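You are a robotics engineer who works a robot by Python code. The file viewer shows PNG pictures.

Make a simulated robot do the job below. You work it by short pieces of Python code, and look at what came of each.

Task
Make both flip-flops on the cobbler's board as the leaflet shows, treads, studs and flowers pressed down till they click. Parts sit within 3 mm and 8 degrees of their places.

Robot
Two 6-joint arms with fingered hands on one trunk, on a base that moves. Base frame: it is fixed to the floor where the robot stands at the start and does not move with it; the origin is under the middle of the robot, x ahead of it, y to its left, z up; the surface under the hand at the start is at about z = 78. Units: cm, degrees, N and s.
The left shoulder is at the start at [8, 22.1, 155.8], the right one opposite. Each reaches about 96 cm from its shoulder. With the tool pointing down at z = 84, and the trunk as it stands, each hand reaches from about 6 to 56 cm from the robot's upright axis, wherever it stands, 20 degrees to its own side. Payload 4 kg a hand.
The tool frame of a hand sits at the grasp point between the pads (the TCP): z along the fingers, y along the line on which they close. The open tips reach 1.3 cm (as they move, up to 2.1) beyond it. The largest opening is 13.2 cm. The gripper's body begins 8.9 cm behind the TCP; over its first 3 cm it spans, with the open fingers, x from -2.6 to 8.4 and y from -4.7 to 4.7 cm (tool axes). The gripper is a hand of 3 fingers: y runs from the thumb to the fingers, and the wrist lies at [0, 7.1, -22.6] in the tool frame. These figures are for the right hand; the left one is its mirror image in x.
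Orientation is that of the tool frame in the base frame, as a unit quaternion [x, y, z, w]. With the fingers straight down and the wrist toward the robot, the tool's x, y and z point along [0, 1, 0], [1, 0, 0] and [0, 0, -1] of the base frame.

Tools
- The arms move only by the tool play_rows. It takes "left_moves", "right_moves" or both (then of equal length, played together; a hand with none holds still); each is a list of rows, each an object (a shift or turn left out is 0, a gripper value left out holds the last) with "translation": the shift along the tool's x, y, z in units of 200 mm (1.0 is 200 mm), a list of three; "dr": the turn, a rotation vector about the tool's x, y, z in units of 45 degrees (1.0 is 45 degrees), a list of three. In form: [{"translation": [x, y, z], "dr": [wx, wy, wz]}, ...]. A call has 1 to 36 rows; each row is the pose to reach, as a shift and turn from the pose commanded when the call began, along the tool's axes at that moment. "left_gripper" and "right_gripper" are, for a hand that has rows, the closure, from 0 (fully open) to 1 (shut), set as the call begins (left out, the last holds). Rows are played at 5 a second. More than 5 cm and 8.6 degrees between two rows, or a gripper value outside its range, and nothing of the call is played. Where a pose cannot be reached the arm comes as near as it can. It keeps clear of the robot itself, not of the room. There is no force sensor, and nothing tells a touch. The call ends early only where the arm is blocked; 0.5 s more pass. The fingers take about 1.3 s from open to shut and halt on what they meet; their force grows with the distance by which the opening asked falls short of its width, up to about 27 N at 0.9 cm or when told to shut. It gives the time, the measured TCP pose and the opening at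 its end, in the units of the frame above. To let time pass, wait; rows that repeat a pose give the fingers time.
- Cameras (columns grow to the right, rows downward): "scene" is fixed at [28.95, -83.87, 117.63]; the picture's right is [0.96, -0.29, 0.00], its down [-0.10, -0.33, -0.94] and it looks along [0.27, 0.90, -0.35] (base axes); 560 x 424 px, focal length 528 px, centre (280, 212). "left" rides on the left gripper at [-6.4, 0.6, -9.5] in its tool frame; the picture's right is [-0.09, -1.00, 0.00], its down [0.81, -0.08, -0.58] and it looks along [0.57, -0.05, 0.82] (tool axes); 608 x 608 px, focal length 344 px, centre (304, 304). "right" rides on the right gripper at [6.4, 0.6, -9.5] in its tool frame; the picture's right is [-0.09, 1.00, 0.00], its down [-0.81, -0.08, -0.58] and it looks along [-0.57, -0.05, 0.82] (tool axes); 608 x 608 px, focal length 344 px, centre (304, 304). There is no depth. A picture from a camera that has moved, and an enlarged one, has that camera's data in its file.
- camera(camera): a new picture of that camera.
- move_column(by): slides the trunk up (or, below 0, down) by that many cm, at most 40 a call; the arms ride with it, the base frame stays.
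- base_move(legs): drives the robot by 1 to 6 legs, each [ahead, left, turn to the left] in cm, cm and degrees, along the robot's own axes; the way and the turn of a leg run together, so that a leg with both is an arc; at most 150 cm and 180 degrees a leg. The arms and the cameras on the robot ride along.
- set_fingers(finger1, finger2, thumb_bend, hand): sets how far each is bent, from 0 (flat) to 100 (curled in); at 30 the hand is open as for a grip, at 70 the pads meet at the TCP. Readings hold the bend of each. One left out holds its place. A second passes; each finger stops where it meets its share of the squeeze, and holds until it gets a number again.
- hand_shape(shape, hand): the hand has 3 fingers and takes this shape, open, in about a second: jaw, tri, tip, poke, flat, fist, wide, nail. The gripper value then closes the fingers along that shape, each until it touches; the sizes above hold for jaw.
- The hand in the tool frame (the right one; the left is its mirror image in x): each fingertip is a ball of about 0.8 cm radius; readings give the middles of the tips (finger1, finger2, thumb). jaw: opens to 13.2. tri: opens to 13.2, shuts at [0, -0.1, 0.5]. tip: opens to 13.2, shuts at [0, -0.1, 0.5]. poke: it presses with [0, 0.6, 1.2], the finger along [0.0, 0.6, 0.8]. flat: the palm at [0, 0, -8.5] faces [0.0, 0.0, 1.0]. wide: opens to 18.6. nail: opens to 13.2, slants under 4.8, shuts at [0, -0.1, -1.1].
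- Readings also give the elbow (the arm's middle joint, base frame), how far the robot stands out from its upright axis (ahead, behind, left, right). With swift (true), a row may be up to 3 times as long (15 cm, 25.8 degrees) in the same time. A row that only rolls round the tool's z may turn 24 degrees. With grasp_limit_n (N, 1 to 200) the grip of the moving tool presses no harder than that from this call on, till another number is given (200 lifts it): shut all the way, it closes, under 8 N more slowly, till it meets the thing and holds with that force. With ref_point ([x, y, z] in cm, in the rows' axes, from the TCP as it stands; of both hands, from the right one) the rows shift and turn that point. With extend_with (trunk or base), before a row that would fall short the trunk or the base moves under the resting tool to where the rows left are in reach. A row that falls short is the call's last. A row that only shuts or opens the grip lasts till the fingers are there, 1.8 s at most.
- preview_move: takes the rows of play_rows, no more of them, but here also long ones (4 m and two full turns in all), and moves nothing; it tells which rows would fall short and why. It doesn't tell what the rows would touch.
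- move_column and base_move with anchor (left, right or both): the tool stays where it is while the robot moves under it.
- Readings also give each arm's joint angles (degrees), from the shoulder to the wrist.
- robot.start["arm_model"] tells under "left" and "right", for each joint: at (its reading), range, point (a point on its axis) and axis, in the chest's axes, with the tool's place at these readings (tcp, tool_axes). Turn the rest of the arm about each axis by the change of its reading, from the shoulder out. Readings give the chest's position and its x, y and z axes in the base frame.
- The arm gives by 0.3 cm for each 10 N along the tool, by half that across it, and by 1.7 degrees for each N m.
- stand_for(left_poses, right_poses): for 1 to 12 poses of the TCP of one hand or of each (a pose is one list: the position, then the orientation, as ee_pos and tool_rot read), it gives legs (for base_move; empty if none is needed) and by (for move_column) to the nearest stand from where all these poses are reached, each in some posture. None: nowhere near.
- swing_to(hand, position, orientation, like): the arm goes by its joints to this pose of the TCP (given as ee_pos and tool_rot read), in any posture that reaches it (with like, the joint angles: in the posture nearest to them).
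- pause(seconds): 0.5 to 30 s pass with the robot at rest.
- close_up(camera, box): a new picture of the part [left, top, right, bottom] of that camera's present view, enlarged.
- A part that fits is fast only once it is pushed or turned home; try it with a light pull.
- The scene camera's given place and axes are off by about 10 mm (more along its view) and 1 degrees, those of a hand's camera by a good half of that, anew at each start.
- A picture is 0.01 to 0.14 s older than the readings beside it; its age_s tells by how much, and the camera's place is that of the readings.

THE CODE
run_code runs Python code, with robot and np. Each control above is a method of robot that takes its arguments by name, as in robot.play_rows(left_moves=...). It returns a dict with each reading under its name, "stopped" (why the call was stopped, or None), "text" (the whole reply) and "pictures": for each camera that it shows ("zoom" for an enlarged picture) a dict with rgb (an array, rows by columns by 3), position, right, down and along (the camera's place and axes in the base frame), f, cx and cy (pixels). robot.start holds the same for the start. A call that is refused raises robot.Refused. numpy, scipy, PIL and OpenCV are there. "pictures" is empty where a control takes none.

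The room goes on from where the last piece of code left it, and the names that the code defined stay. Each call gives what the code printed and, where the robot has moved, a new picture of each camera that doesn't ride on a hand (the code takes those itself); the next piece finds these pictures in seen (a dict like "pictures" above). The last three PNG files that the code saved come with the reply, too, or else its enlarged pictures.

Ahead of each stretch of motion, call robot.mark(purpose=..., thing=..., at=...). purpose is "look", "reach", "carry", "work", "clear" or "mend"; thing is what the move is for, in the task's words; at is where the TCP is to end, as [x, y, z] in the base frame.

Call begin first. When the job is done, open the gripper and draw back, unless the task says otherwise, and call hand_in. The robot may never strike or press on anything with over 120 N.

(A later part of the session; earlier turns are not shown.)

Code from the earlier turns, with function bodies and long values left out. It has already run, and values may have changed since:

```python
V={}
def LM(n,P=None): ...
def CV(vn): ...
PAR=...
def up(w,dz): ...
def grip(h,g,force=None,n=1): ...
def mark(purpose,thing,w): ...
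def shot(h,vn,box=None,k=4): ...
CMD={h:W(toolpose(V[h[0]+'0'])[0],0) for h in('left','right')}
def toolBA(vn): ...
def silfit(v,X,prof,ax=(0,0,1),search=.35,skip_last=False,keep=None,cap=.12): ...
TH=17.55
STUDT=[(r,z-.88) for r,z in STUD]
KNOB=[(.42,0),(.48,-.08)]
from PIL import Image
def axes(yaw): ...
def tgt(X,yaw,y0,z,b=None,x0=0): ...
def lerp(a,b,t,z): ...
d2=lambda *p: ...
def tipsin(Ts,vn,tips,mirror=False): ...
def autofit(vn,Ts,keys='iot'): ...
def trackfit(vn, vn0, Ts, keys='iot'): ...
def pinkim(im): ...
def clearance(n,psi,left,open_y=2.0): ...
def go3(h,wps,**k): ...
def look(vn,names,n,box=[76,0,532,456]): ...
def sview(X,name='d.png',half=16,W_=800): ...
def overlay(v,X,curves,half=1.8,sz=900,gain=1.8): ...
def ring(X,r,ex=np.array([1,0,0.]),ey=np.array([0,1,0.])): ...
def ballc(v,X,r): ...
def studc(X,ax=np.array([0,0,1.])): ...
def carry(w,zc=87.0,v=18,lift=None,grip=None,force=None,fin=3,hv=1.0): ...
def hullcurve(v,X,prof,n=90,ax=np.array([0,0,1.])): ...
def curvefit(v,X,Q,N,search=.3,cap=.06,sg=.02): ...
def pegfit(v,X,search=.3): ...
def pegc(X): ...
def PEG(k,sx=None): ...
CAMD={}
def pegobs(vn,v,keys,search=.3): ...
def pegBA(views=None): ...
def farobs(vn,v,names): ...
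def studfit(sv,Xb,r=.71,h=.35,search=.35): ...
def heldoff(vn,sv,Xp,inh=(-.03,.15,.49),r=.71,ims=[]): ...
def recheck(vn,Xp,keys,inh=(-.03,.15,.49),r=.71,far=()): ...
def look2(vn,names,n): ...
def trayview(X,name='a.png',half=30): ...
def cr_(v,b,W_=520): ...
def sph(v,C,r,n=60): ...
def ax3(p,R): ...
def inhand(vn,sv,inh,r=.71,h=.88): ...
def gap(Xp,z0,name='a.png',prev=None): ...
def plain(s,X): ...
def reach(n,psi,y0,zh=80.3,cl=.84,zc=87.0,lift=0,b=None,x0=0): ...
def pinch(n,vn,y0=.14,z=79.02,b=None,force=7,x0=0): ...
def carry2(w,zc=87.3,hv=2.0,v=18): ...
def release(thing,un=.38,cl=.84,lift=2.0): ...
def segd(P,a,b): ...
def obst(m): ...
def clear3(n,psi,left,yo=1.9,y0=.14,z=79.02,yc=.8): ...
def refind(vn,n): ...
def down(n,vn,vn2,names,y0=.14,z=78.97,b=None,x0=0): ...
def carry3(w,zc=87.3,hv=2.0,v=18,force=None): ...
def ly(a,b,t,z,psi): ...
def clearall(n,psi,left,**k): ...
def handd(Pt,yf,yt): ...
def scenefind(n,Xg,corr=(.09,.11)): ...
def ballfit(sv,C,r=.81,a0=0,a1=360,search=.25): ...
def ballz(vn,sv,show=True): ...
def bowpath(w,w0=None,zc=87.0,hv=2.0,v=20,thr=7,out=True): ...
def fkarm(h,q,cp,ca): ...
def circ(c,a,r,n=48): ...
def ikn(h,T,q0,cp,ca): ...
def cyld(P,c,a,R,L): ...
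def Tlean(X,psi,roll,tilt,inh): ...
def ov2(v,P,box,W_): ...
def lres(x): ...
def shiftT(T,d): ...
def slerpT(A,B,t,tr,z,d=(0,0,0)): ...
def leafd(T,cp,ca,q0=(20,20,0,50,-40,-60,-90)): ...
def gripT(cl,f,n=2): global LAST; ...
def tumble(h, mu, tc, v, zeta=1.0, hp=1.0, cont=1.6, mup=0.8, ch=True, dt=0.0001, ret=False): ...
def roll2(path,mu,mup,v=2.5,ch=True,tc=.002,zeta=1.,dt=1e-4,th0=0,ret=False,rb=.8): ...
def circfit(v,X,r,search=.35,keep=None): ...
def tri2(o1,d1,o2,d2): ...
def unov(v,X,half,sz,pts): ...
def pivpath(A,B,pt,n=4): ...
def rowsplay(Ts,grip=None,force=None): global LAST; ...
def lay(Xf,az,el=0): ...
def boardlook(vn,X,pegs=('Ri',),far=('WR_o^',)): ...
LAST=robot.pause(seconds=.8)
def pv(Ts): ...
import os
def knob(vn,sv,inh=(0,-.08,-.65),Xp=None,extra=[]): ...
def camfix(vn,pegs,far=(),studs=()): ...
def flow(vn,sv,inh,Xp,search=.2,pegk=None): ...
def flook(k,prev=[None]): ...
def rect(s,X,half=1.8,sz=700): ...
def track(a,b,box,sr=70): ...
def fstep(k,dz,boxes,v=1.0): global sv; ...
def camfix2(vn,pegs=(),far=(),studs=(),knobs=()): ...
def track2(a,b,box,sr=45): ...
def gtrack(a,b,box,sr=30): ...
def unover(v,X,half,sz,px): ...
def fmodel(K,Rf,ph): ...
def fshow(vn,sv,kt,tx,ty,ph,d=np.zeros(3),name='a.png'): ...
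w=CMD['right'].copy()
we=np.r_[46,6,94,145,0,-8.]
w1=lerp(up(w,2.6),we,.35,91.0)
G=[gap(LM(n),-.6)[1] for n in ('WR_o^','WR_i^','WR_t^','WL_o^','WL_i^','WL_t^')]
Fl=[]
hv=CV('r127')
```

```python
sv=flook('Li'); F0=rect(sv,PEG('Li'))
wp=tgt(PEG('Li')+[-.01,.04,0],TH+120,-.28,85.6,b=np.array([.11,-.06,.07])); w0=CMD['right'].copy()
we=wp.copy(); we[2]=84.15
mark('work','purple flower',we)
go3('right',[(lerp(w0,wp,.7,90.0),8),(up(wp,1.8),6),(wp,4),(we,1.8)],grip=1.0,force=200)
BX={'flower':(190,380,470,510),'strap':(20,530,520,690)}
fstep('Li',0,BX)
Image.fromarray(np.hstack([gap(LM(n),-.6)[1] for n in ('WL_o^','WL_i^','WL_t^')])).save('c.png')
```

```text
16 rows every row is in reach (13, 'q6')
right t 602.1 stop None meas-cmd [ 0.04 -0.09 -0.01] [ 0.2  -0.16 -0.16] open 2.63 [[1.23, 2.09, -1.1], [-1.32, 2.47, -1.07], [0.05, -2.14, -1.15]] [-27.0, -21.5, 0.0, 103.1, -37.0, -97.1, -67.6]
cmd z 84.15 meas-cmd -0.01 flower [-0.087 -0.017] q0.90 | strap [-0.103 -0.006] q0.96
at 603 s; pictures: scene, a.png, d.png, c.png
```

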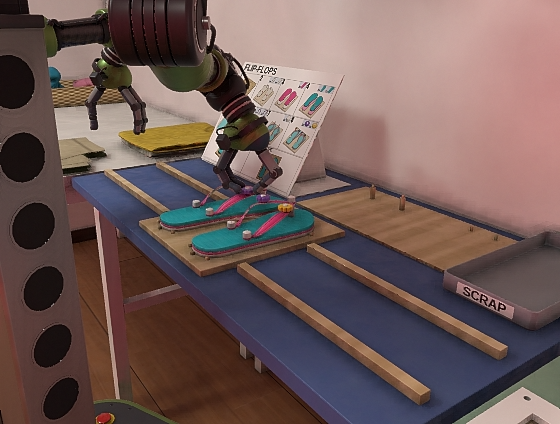

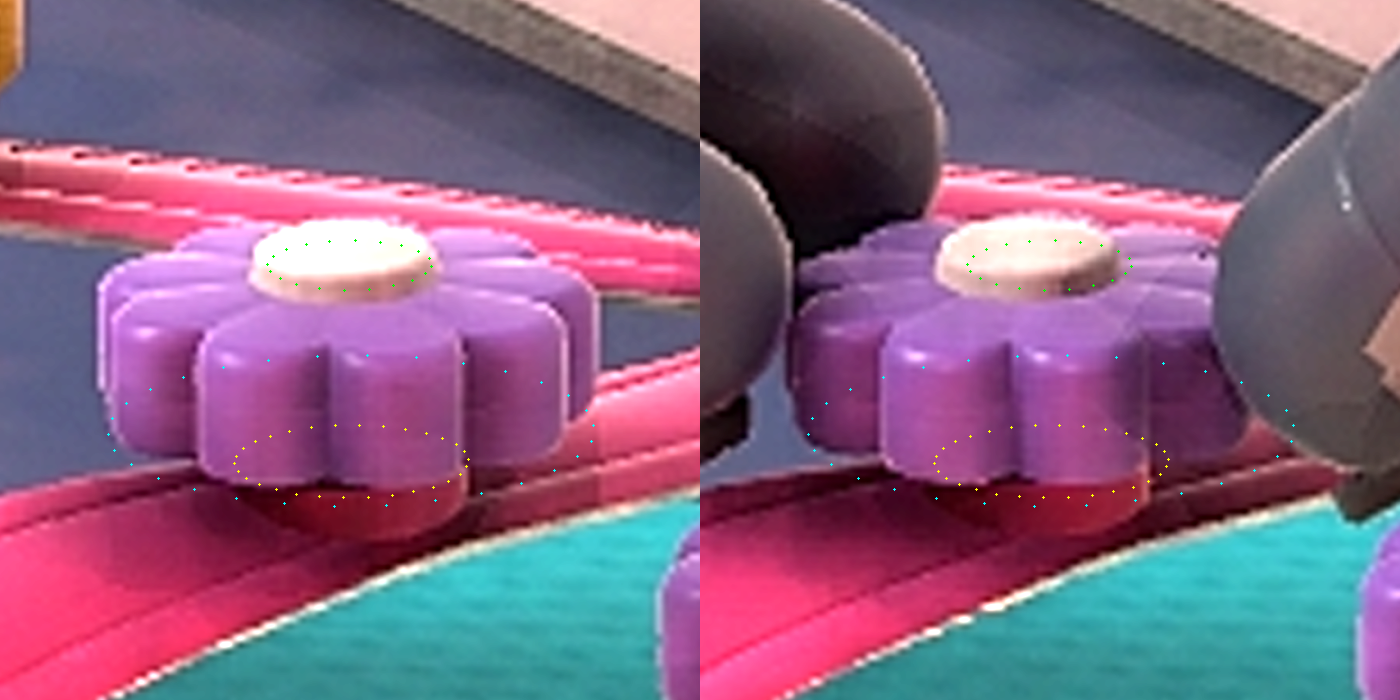

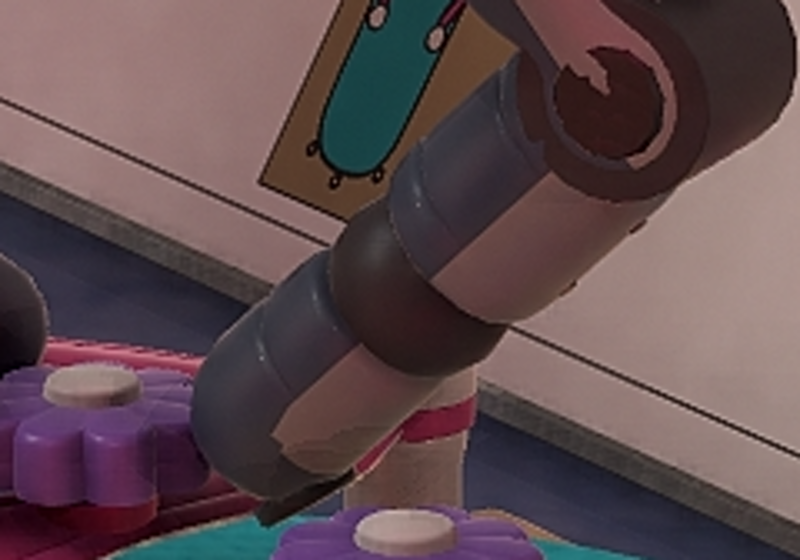

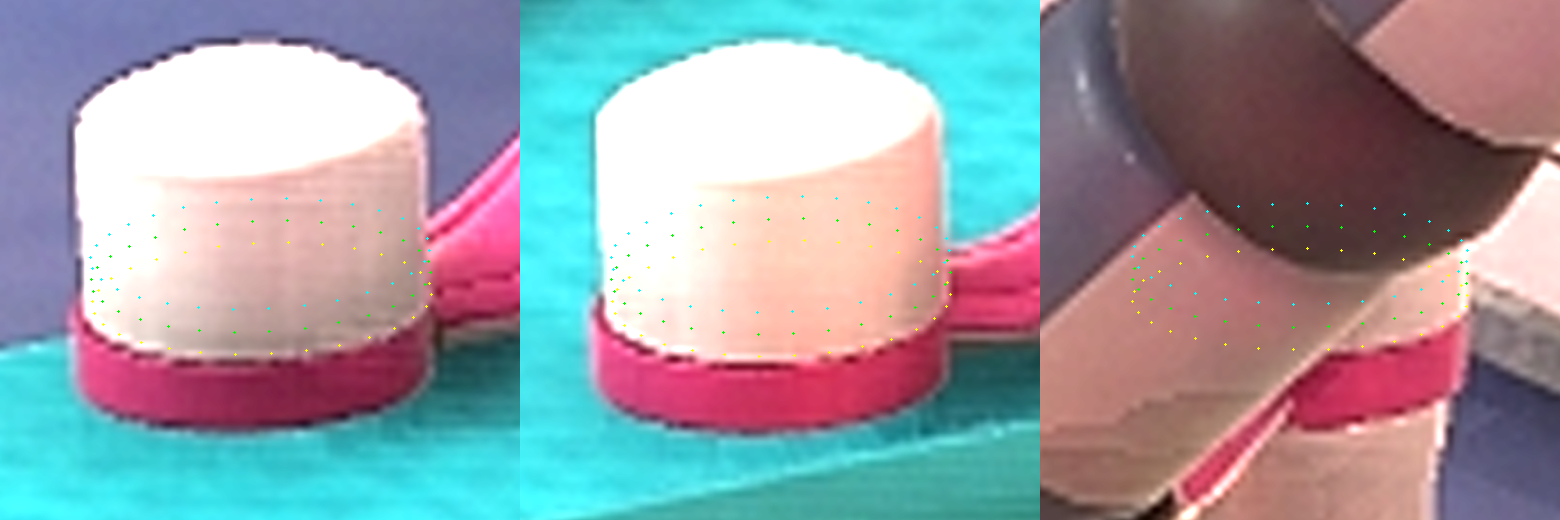

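```python
shot('right','r128'); p,R=toolBA('r128'); print(V['r128']['tips'])
Image.fromarray(overlay(CV('r128'),p+R@np.array([0,0,-.4]),[],4.5,1000,1.5)).save('b.png')
s=sview(PEG('Li')+[0,0,.5],'c.png',half=45,W_=1100); print(LAST['text'][:900])
```

```text
r128 cam-derived pose - cmd [ 0.04 -0.1   0.11  0.09 -0.24 -0.09]
[[ 1.23  2.09 -1.1 ]
 [-1.32  2.47 -1.07]
 [ 0.05 -2.14 -1.15]]
time: 602.1
left_ee_pos: [28.0, 44.3, 91.97]
left_tool_rot: [0.877, 0.48, 0.0, 0.0]
left_opening: 9.89
left_shape: jaw
left_bend: [40.0, 40.0, 40.0]
left_fingertips: [[-1.17, 5.82, 0.51], [1.12, 5.82, 0.62], [-0.03, -5.93, 0.45]]
left_joint angles: [-14.8, -12.8, 0.0, 109.6, -37.8, -114.0, -70.8]
left_elbow: [3.52, 24.4, 114.43]
right_ee_pos: [50.67, 10.96, 84.14]
right_tool_rot: [-0.402, 0.916, 0.001, 0.002]
right_opening: 2.63
right_shape: nail
right_bend: [67.0, 65.0, 48.0]
right_fingertips: [[1.23, 2.09, -1.1], [-1.32, 2.47, -1.07], [0.05, -2.14, -1.15]]
right_joint angles: [-27.0, -21.5, 0.0, 103.1, -37.0, -97.1, -67.6]
right_elbow: [33.69, -15.45, 115.69]
right joints allow a turn about the tool's z of: [40.0, -90.0]
trunk travel left (down, up): [-77.1, 6.9]
robot x, y, heading: [16.3, 4.94, 42.6]
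stands out: [41.9, 29.0, 30.8, 33.6]
chest position: [16.6, 5.01, 151.71]
chest axes
at 603 s; pictures: b.png, c.png
```

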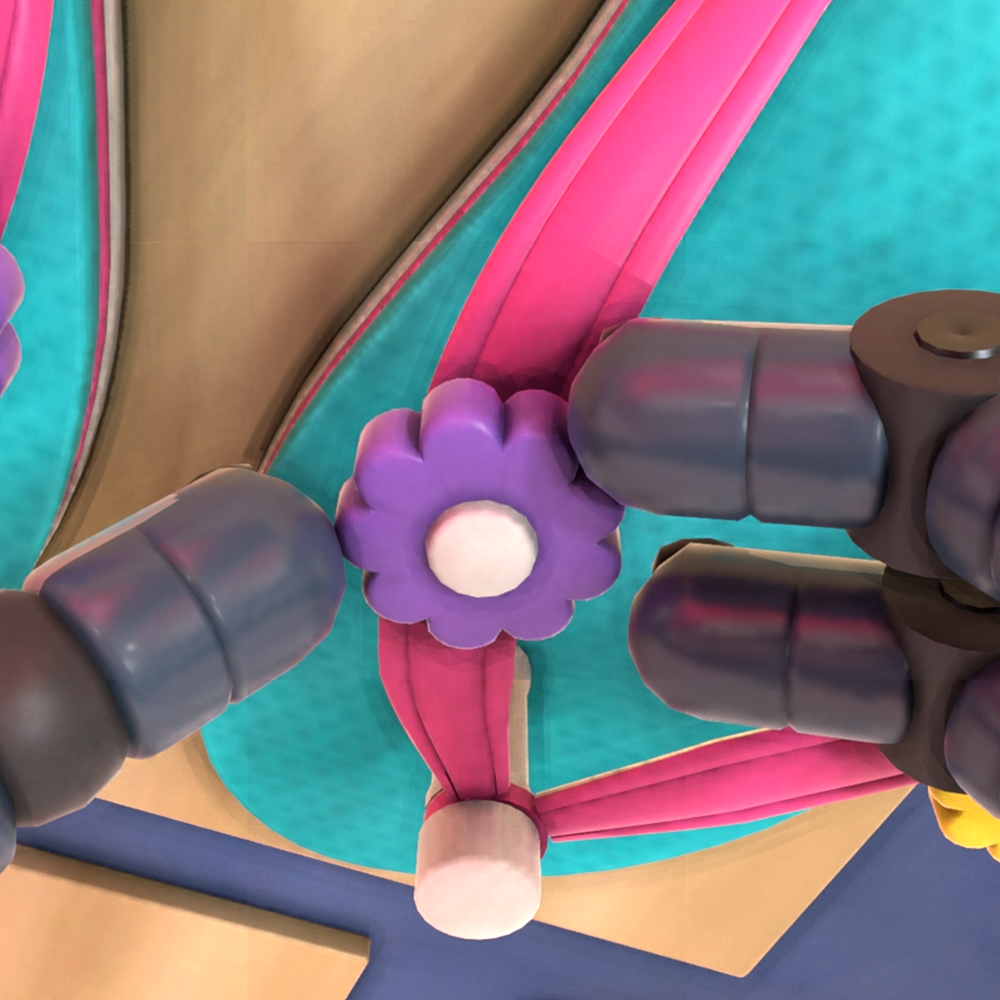

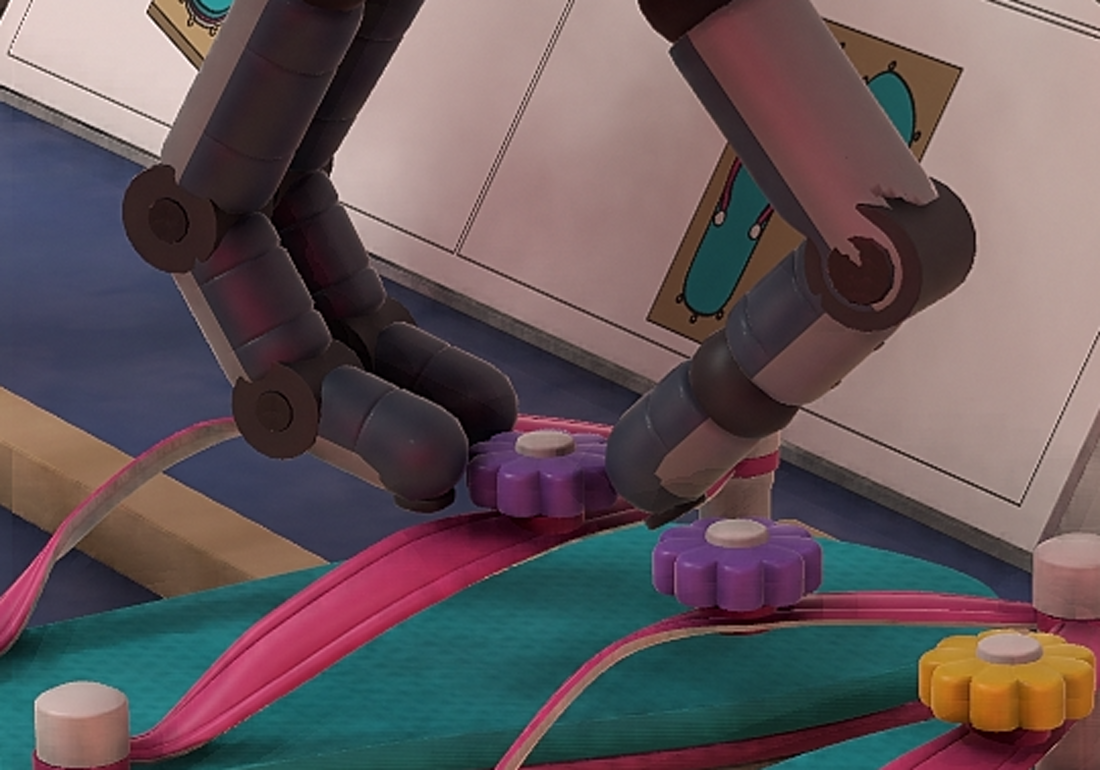

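```python
w=CMD['right'].copy(); w1=w.copy(); w1[2]=85.8
mark('mend','purple flower',w1)
grip('right',.74,200); go3('right',[(w1,4)]); grip('right',1.0,200,2)
fstep('Li',0,BX)
```

```text
right t 603.3 stop None meas [ 50.64  10.99  84.13 137.39  -0.26  -0.01] -cmd [ 0.01 -0.06 -0.02 -0.16 -0.26 -0.01] open 3.45 tips [[1.26, 2.56, -1.09], [-1.2, 2.5, -1.12], [-0.04, -2.57, -1.17]] q [-27.0, -21.5, 0.0, 103.1, -37.0, -97.1, -67.5] chest z 151.71
5 rows every row is in reach (16, 'q6')
right t 604.7 stop None meas-cmd [ 0.05 -0.07  0.08] [ 0.2  -0.16 -0.16] open 3.43 [[1.23, 2.49, -1.17], [-1.2, 2.5, -1.12], [-0.04, -2.57, -1.17]] [-27.0, -22.2, 0.0, 106.3, -37.2, -99.1, -69.1]
right t 607.0 stop None meas [ 50.67  10.99  85.88 137.39  -0.26  -0.01] -cmd [ 0.04 -0.06  0.08 -0.16 -0.26 -0.01] open 0.0 tips [[1.21, 0.22, -1.25], [-1.19, 0.17, -1.16], [-0.02, -0.2, -1.49]] q [-27.0, -22.2, 0.0, 106.4, -37.2, -99.1, -69.1] chest z 151.71
cmd z 85.80 meas-cmd 0.08 flower [-0.01  -0.028] q0.97 | strap [ 0.    -0.033] q0.98
at 608 s; pictures: scene, d.png, a.png
```

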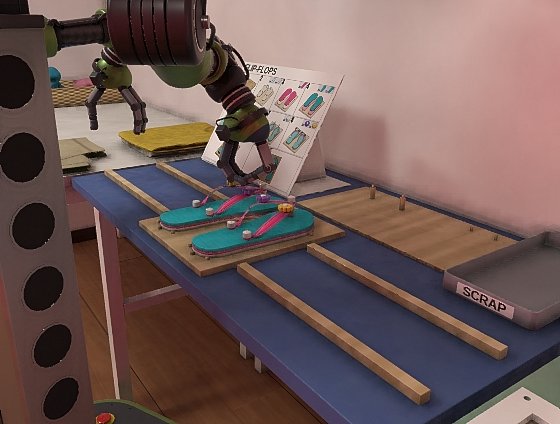

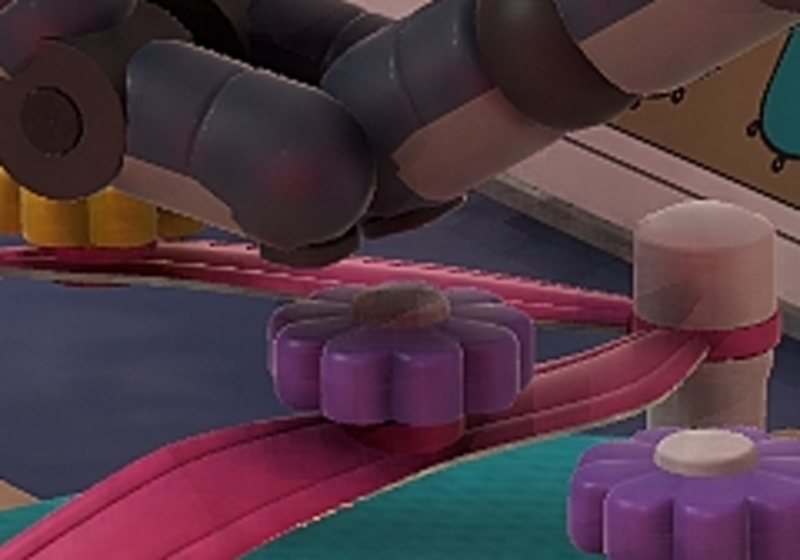

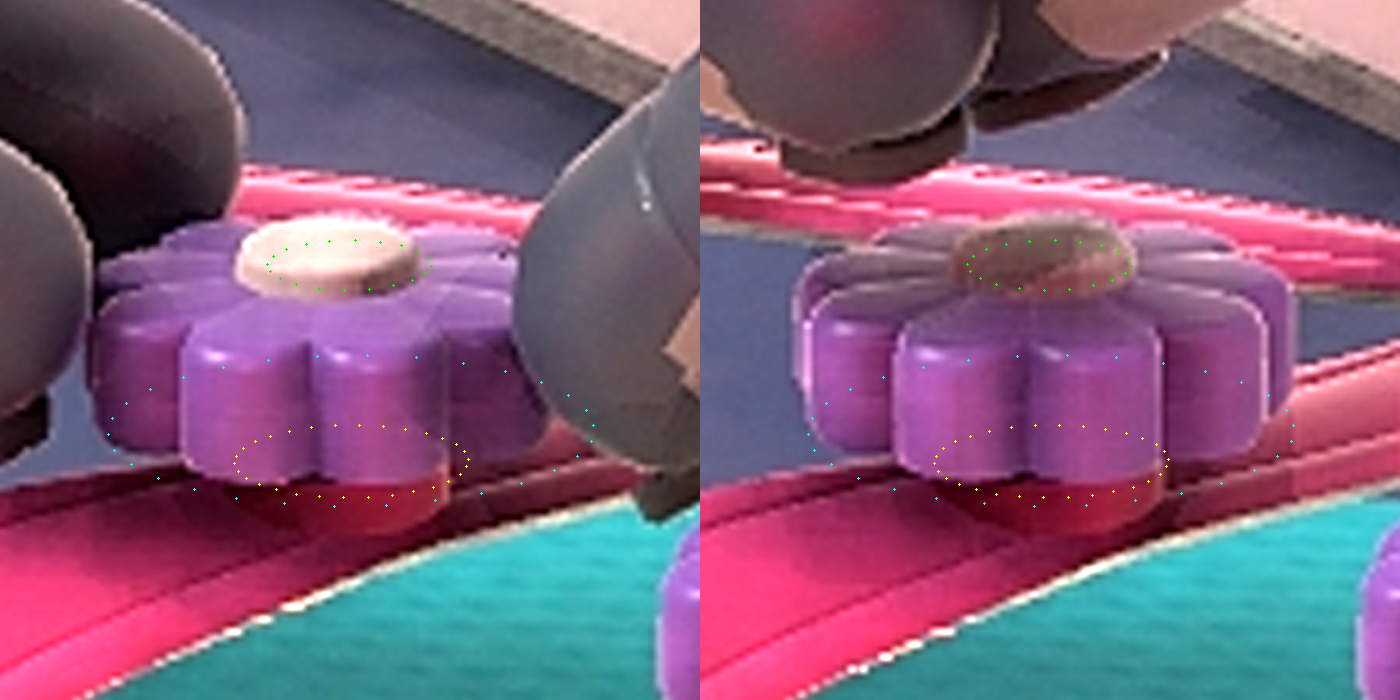

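```python
F0=rect(sv,PEG('Li'))
w=CMD['right'].copy(); ex,ey=axes(w[3]); w1=w.copy(); w1[:3]-=.2*ey; w1[2]=85.3; w2=w1.copy(); w2[2]=83.95
mark('work','purple flower',w2)
go3('right',[(w1,2),(w2,1.5)])
fstep('Li',0,BX)
Image.fromarray(np.hstack([gap(LM(n),-.6)[1] for n in ('WL_o^','WL_i^','WL_t^')])).save('c.png')
```

```text
9 rows every row is in reach (16, 'q6')
right t 611.0 stop None meas-cmd [ 0.03 -0.04  0.71] [ 0.39 -0.33 -0.01] open 0.0 [[1.23, 0.08, -1.36], [-1.27, 0.06, -1.44], [0.09, 0.0, -1.77]] [-26.4, -21.8, 0.0, 104.1, -37.2, -97.0, -68.2]
cmd z 83.95 meas-cmd 0.71 flower [0.021 0.061] q0.93 | strap [-0.01   0.055] q0.97
at 611 s; pictures: scene, a.png, d.png, c.png
```

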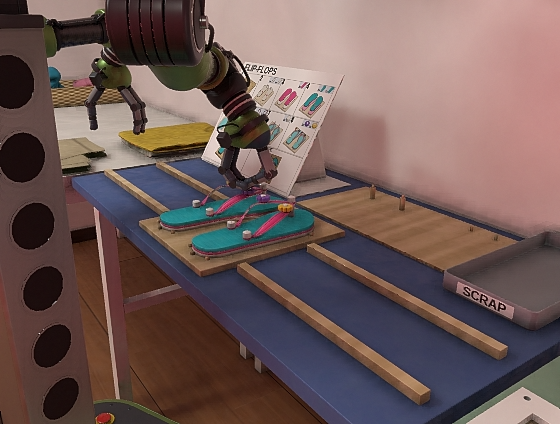

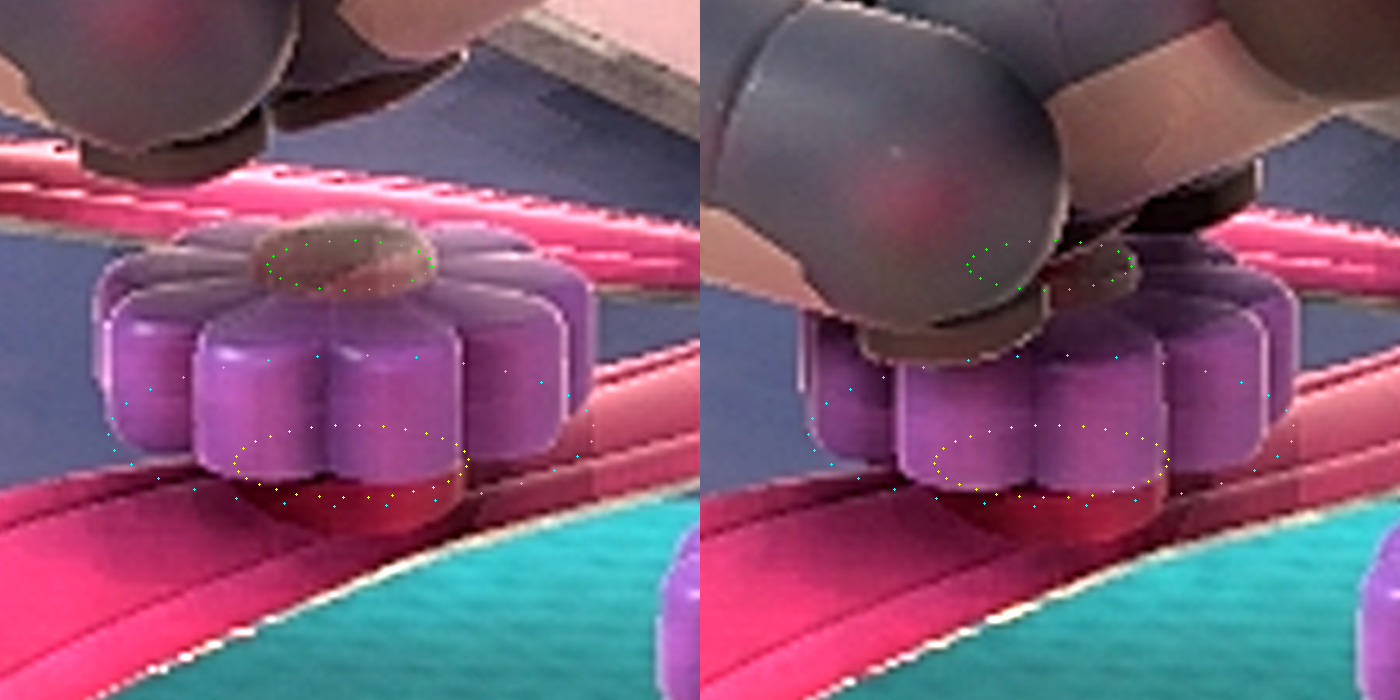

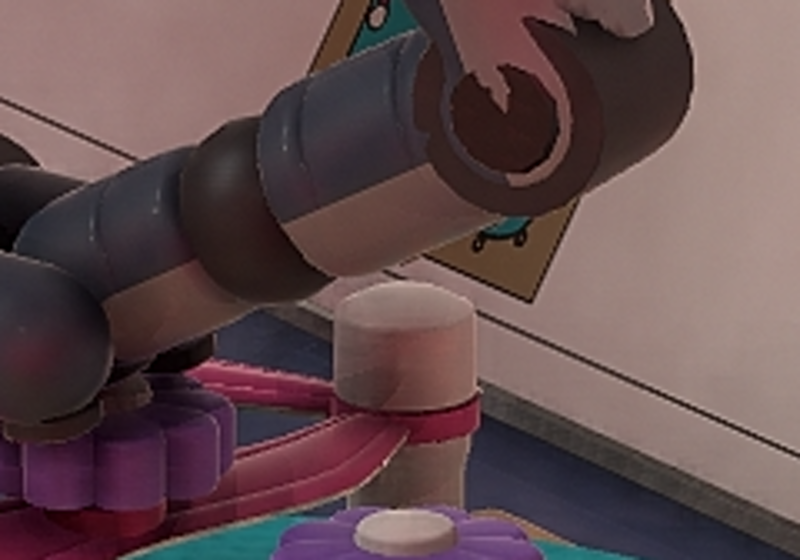

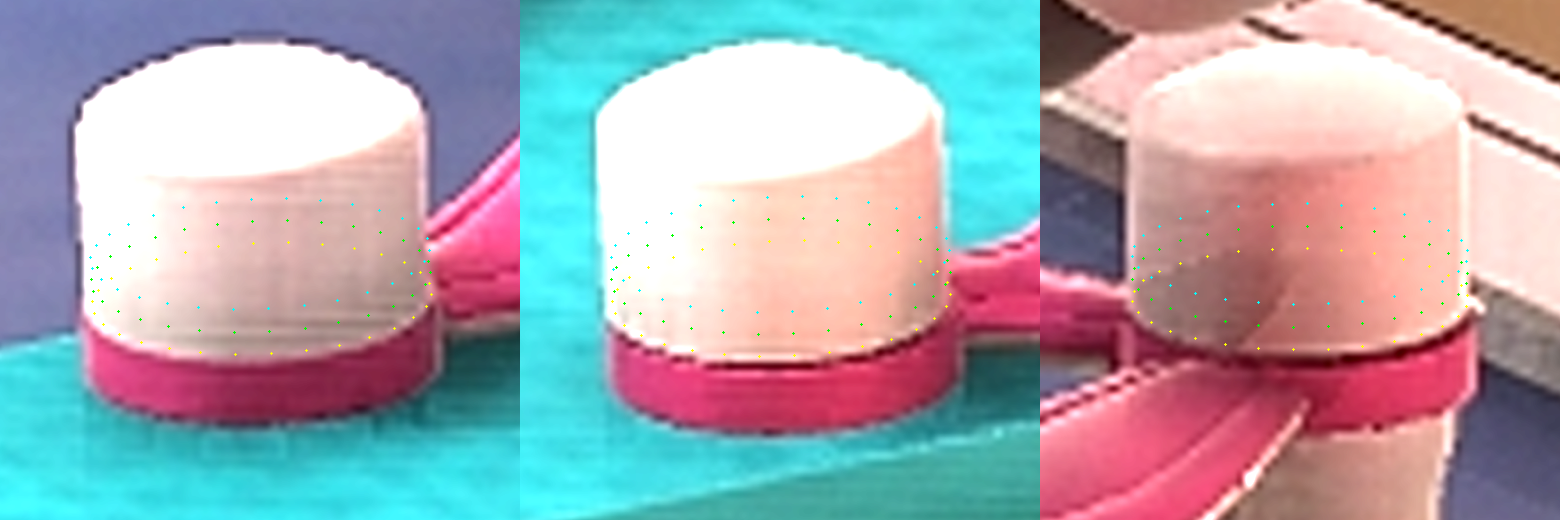

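```python
fstep('Li',-.48,BX,v=1.2)
Image.fromarray(np.hstack([gap(LM(n),-.6)[1] for n in ('WL_o^','WL_i^','WL_t^')])).save('c.png')
```

```text
5 rows every row is in reach (19, 'q6')
right t 612.6 stop None meas-cmd [-0.06 -0.01  1.07] [ 0.44 -0.43 -0.01] open 0.0 [[1.19, 0.03, -1.55], [-1.23, 0.02, -1.51], [0.0, 0.04, -1.83]] [-26.5, -21.6, 0.0, 103.7, -37.1, -96.9, -67.9]
cmd z 83.47 meas-cmd 1.07 flower [0.026 0.072] q0.92 | strap [0.026 0.055] q0.97
at 613 s; pictures: scene, a.png, d.png, c.png
```

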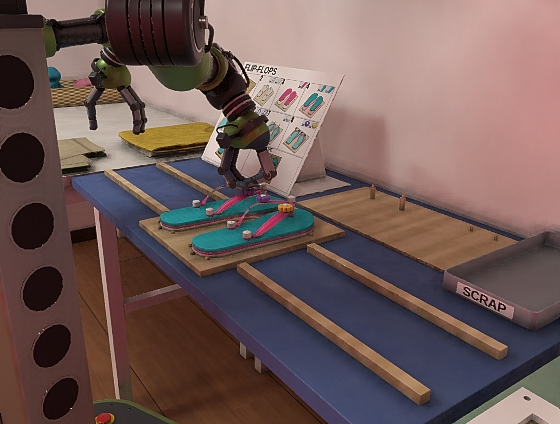

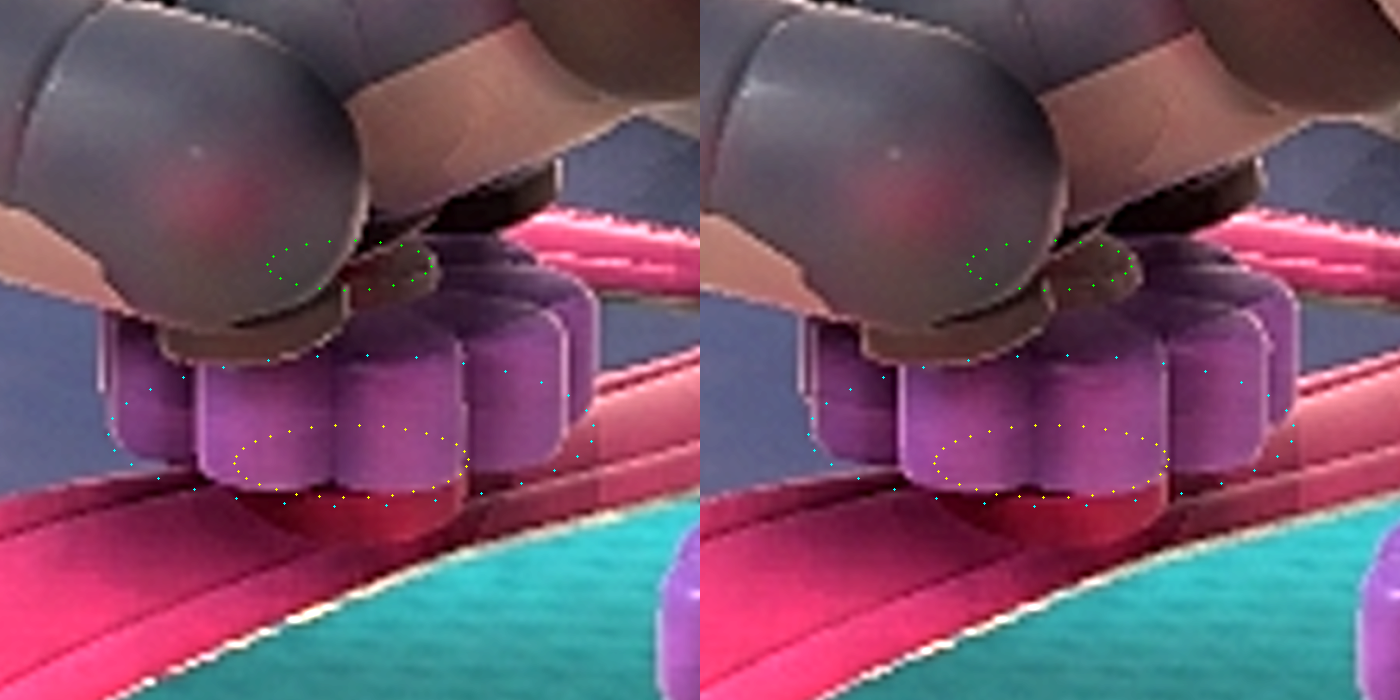

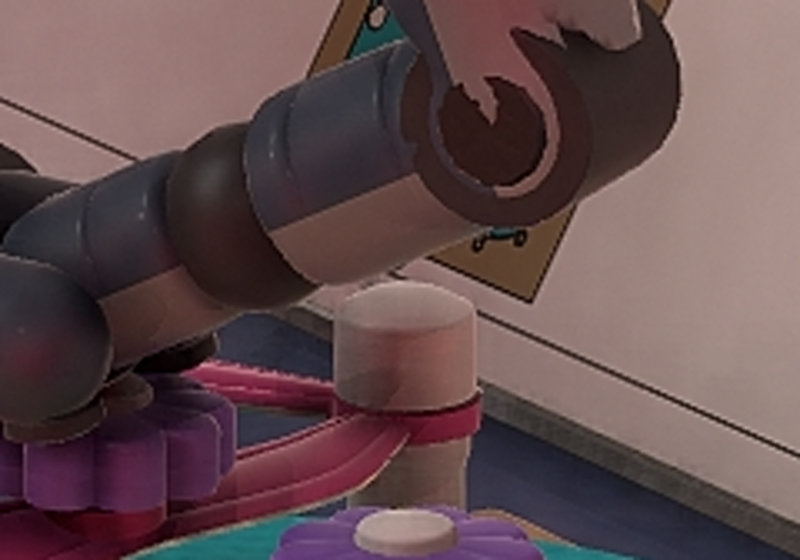

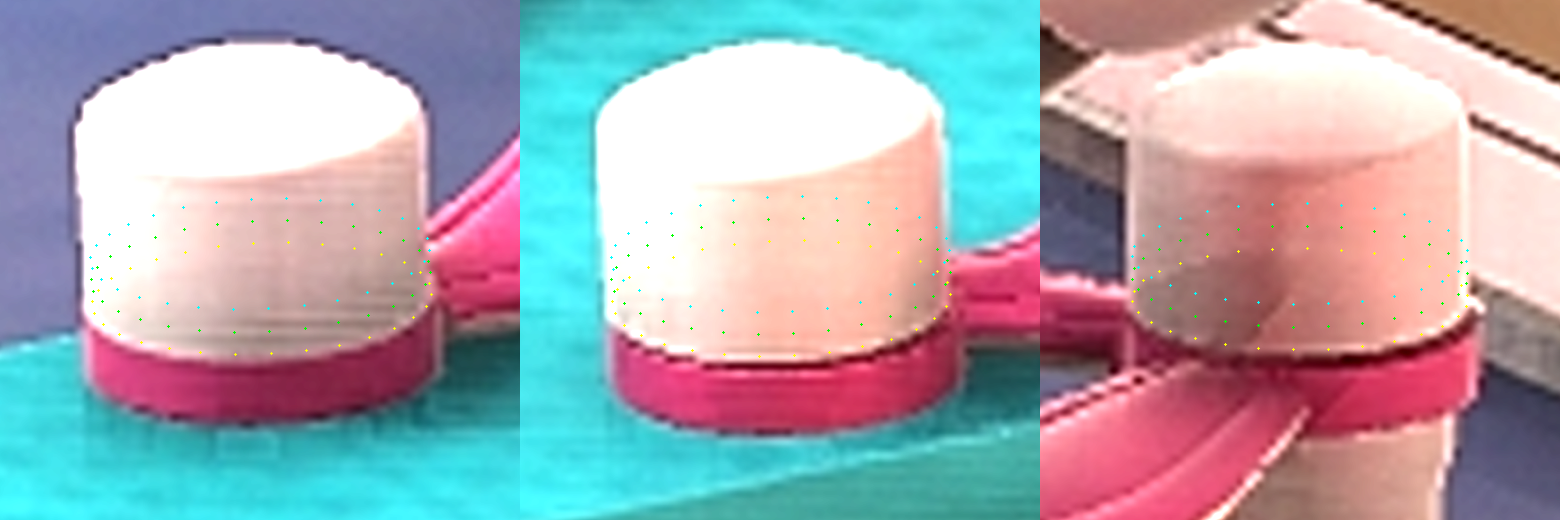

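```python
w=CMD['right'].copy(); we=np.r_[46,6,94,145,0,-8.]; w1=w.copy(); w1[2]=88.3
mark('clear','flip-flops',we)
go3('right',[(up(w,1.8),4),(w1,10)])
go3('right',[(lerp(w1,we,.35,91.5),12),(we,12)],grip=0.0,force=200)
shot('right','r129'); hv=CV('r129')
G=[gap(LM(n),-.6)[1] for n in ('WR_o^','WR_i^','WR_t^','WL_o^','WL_i^','WL_t^')]
Image.fromarray(np.vstack([np.hstack(G[:3]),np.hstack(G[3:])])).resize((1170,780)).save('b.png')
Fl=[]
for k in ('Ro','Ri','Li','Lo'):
    s=sview(PEG(k)+[0,0,.2],half=20); X=PEG(k)
    Fl.append(overlay(s,X,[(ring(X+[0,0,-.6],.6)[::2],(255,255,0)),(ring(X+[0,0,-.35],1.25)[::2],(0,255,255)),(ring(X+[0,0,.54],.42)[::3],(0,255,0))],1.8,500,1.6))
camfix2('r129',studs=('WL_o^','WL_i^','WL_t^','WR_o^','WR_i^','WR_t^'))
for k in ('Ro','Ri','Li','Lo'):
    X=PEG(k)+[0,0,.55]-CAMD['r129']; a=silfit(hv,X,KNOB); print(k,'knob - nominal',(a['X']-X).round(2))
Image.fromarray(np.vstack([np.hstack(Fl[:2]),np.hstack(Fl[2:])])).save('a.png')
s=sview(np.r_[PEG('Ri')[:2]+[-4,0],82.5],'c.png',half=95,W_=1400)
if os.path.exists('d.png'): os.remove('d.png')
```

```text
7 rows every row is in reach (13, 'q6')
right t 614.6 stop None meas-cmd [ 0.02 -0.14  0.11] [ 0.15 -0.06  0.1 ] open 0.0 [[1.15, 0.32, -1.12], [-1.07, 0.29, -1.12], [0.0, -0.22, -1.36]] [-26.7, -22.9, 0.0, 111.2, -37.8, -102.2, -71.9]
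7 rows every row is in reach (13, 'q6')
right t 617.5 stop None meas-cmd [ 0.13 -0.06  0.07] [ 0.17 -0.06 -0.08] open 13.18 [[1.21, 7.24, 0.52], [-1.2, 7.31, 0.63], [-0.01, -7.55, 0.42]] [-25.8, -36.5, 0.0, 129.5, -31.6, -99.5, -80.2]
r129 cam-derived pose - cmd [ 0.31 -0.11  0.21  0.03 -0.24 -0.04]
WL_o^ [0.08 0.02 0.04]; WL_i^ [0.08 0.01 0.03]; WL_t^ [0.11 0.01 0.04]; WR_o^ [0.09 0.03 0.05]; WR_i^ [0.1  0.02 0.05]; WR_t^ [0.11 0.01 0.05]; SX [ 0.   -0.1  -0.02  0.32  0.05 -0.03 -0.02 -0.56] bad [('r125', 'X', array([-3. , -1.8]))]
bias [ 0.22 -0.13  0.16] CAMD [-0.09 -0.01 -0.04]
Ro knob - nominal [0.01 0.07 0.05]
Ri knob - nominal [0.04 0.05 0.05]
Li knob - nominal [-0.03  0.08  0.04]
Lo knob - nominal [-0.03  0.08  0.04]
at 618 s; pictures: scene, b.png, a.png, c.png
```

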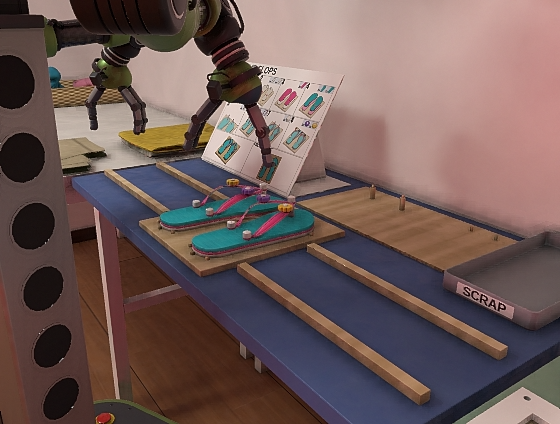

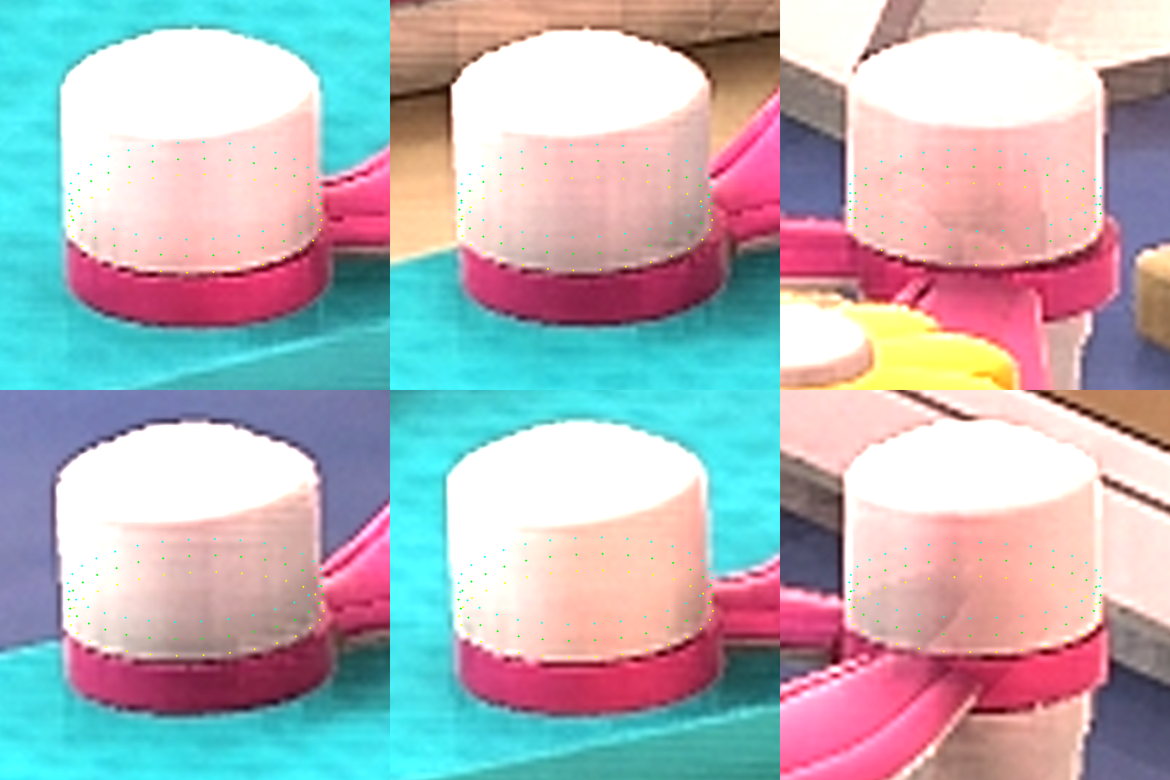

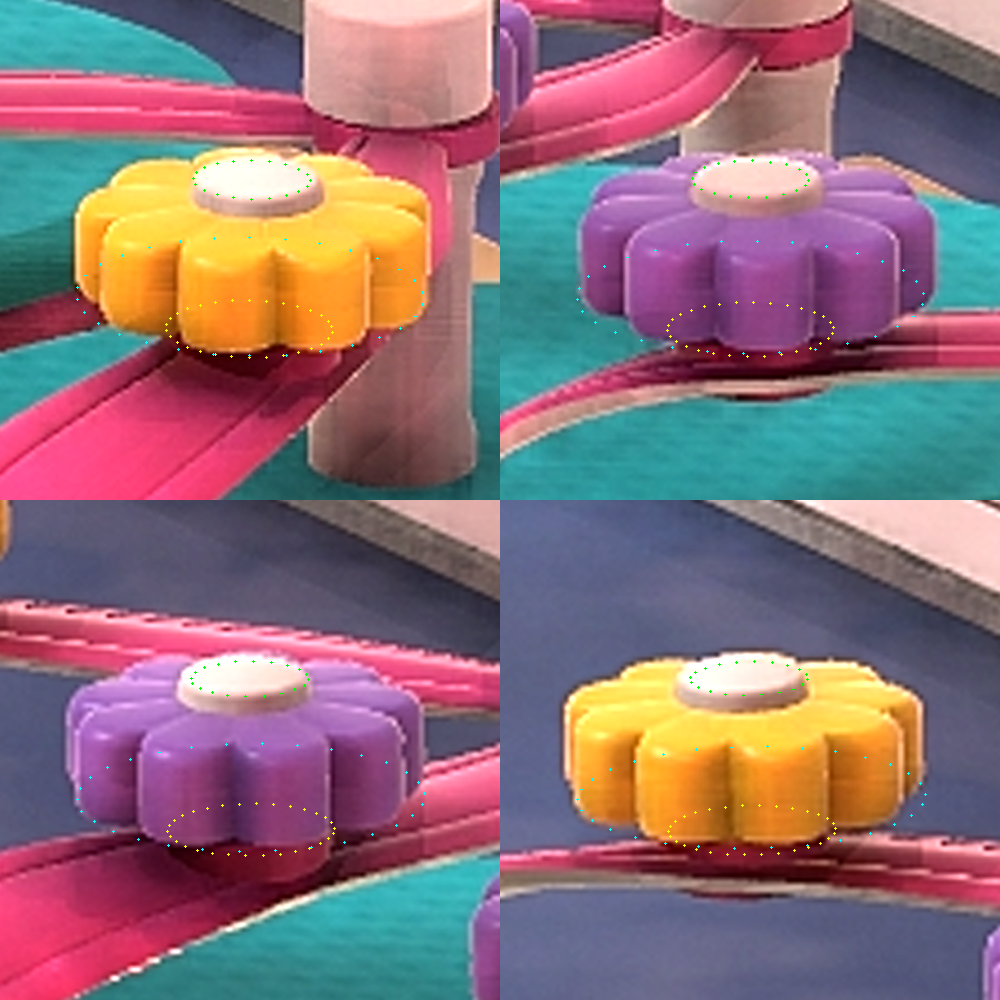

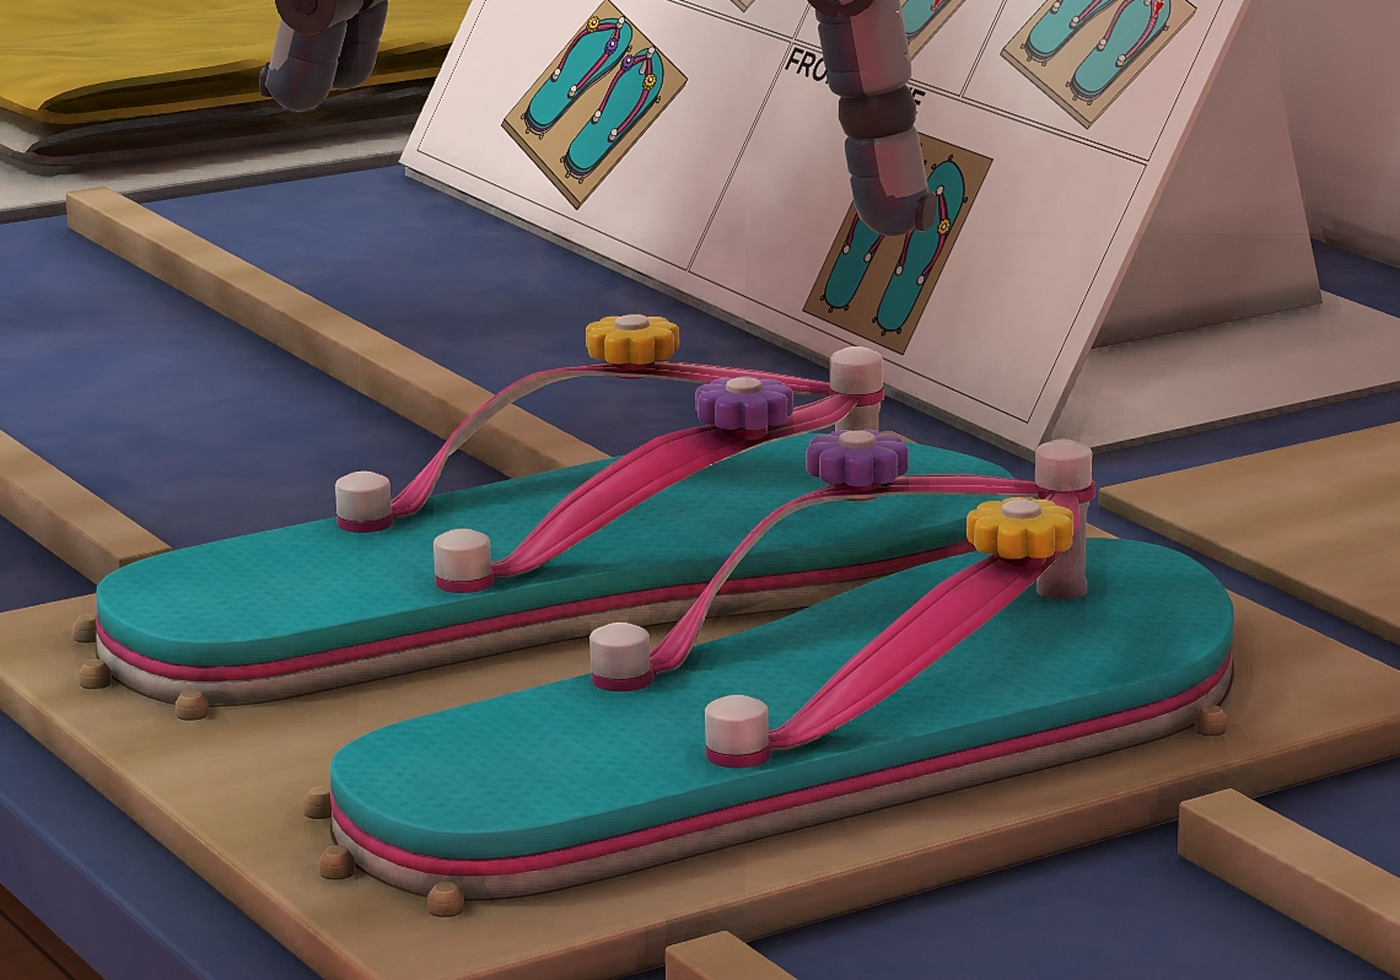

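Request:
hand_in()

```text
Handed in.
```

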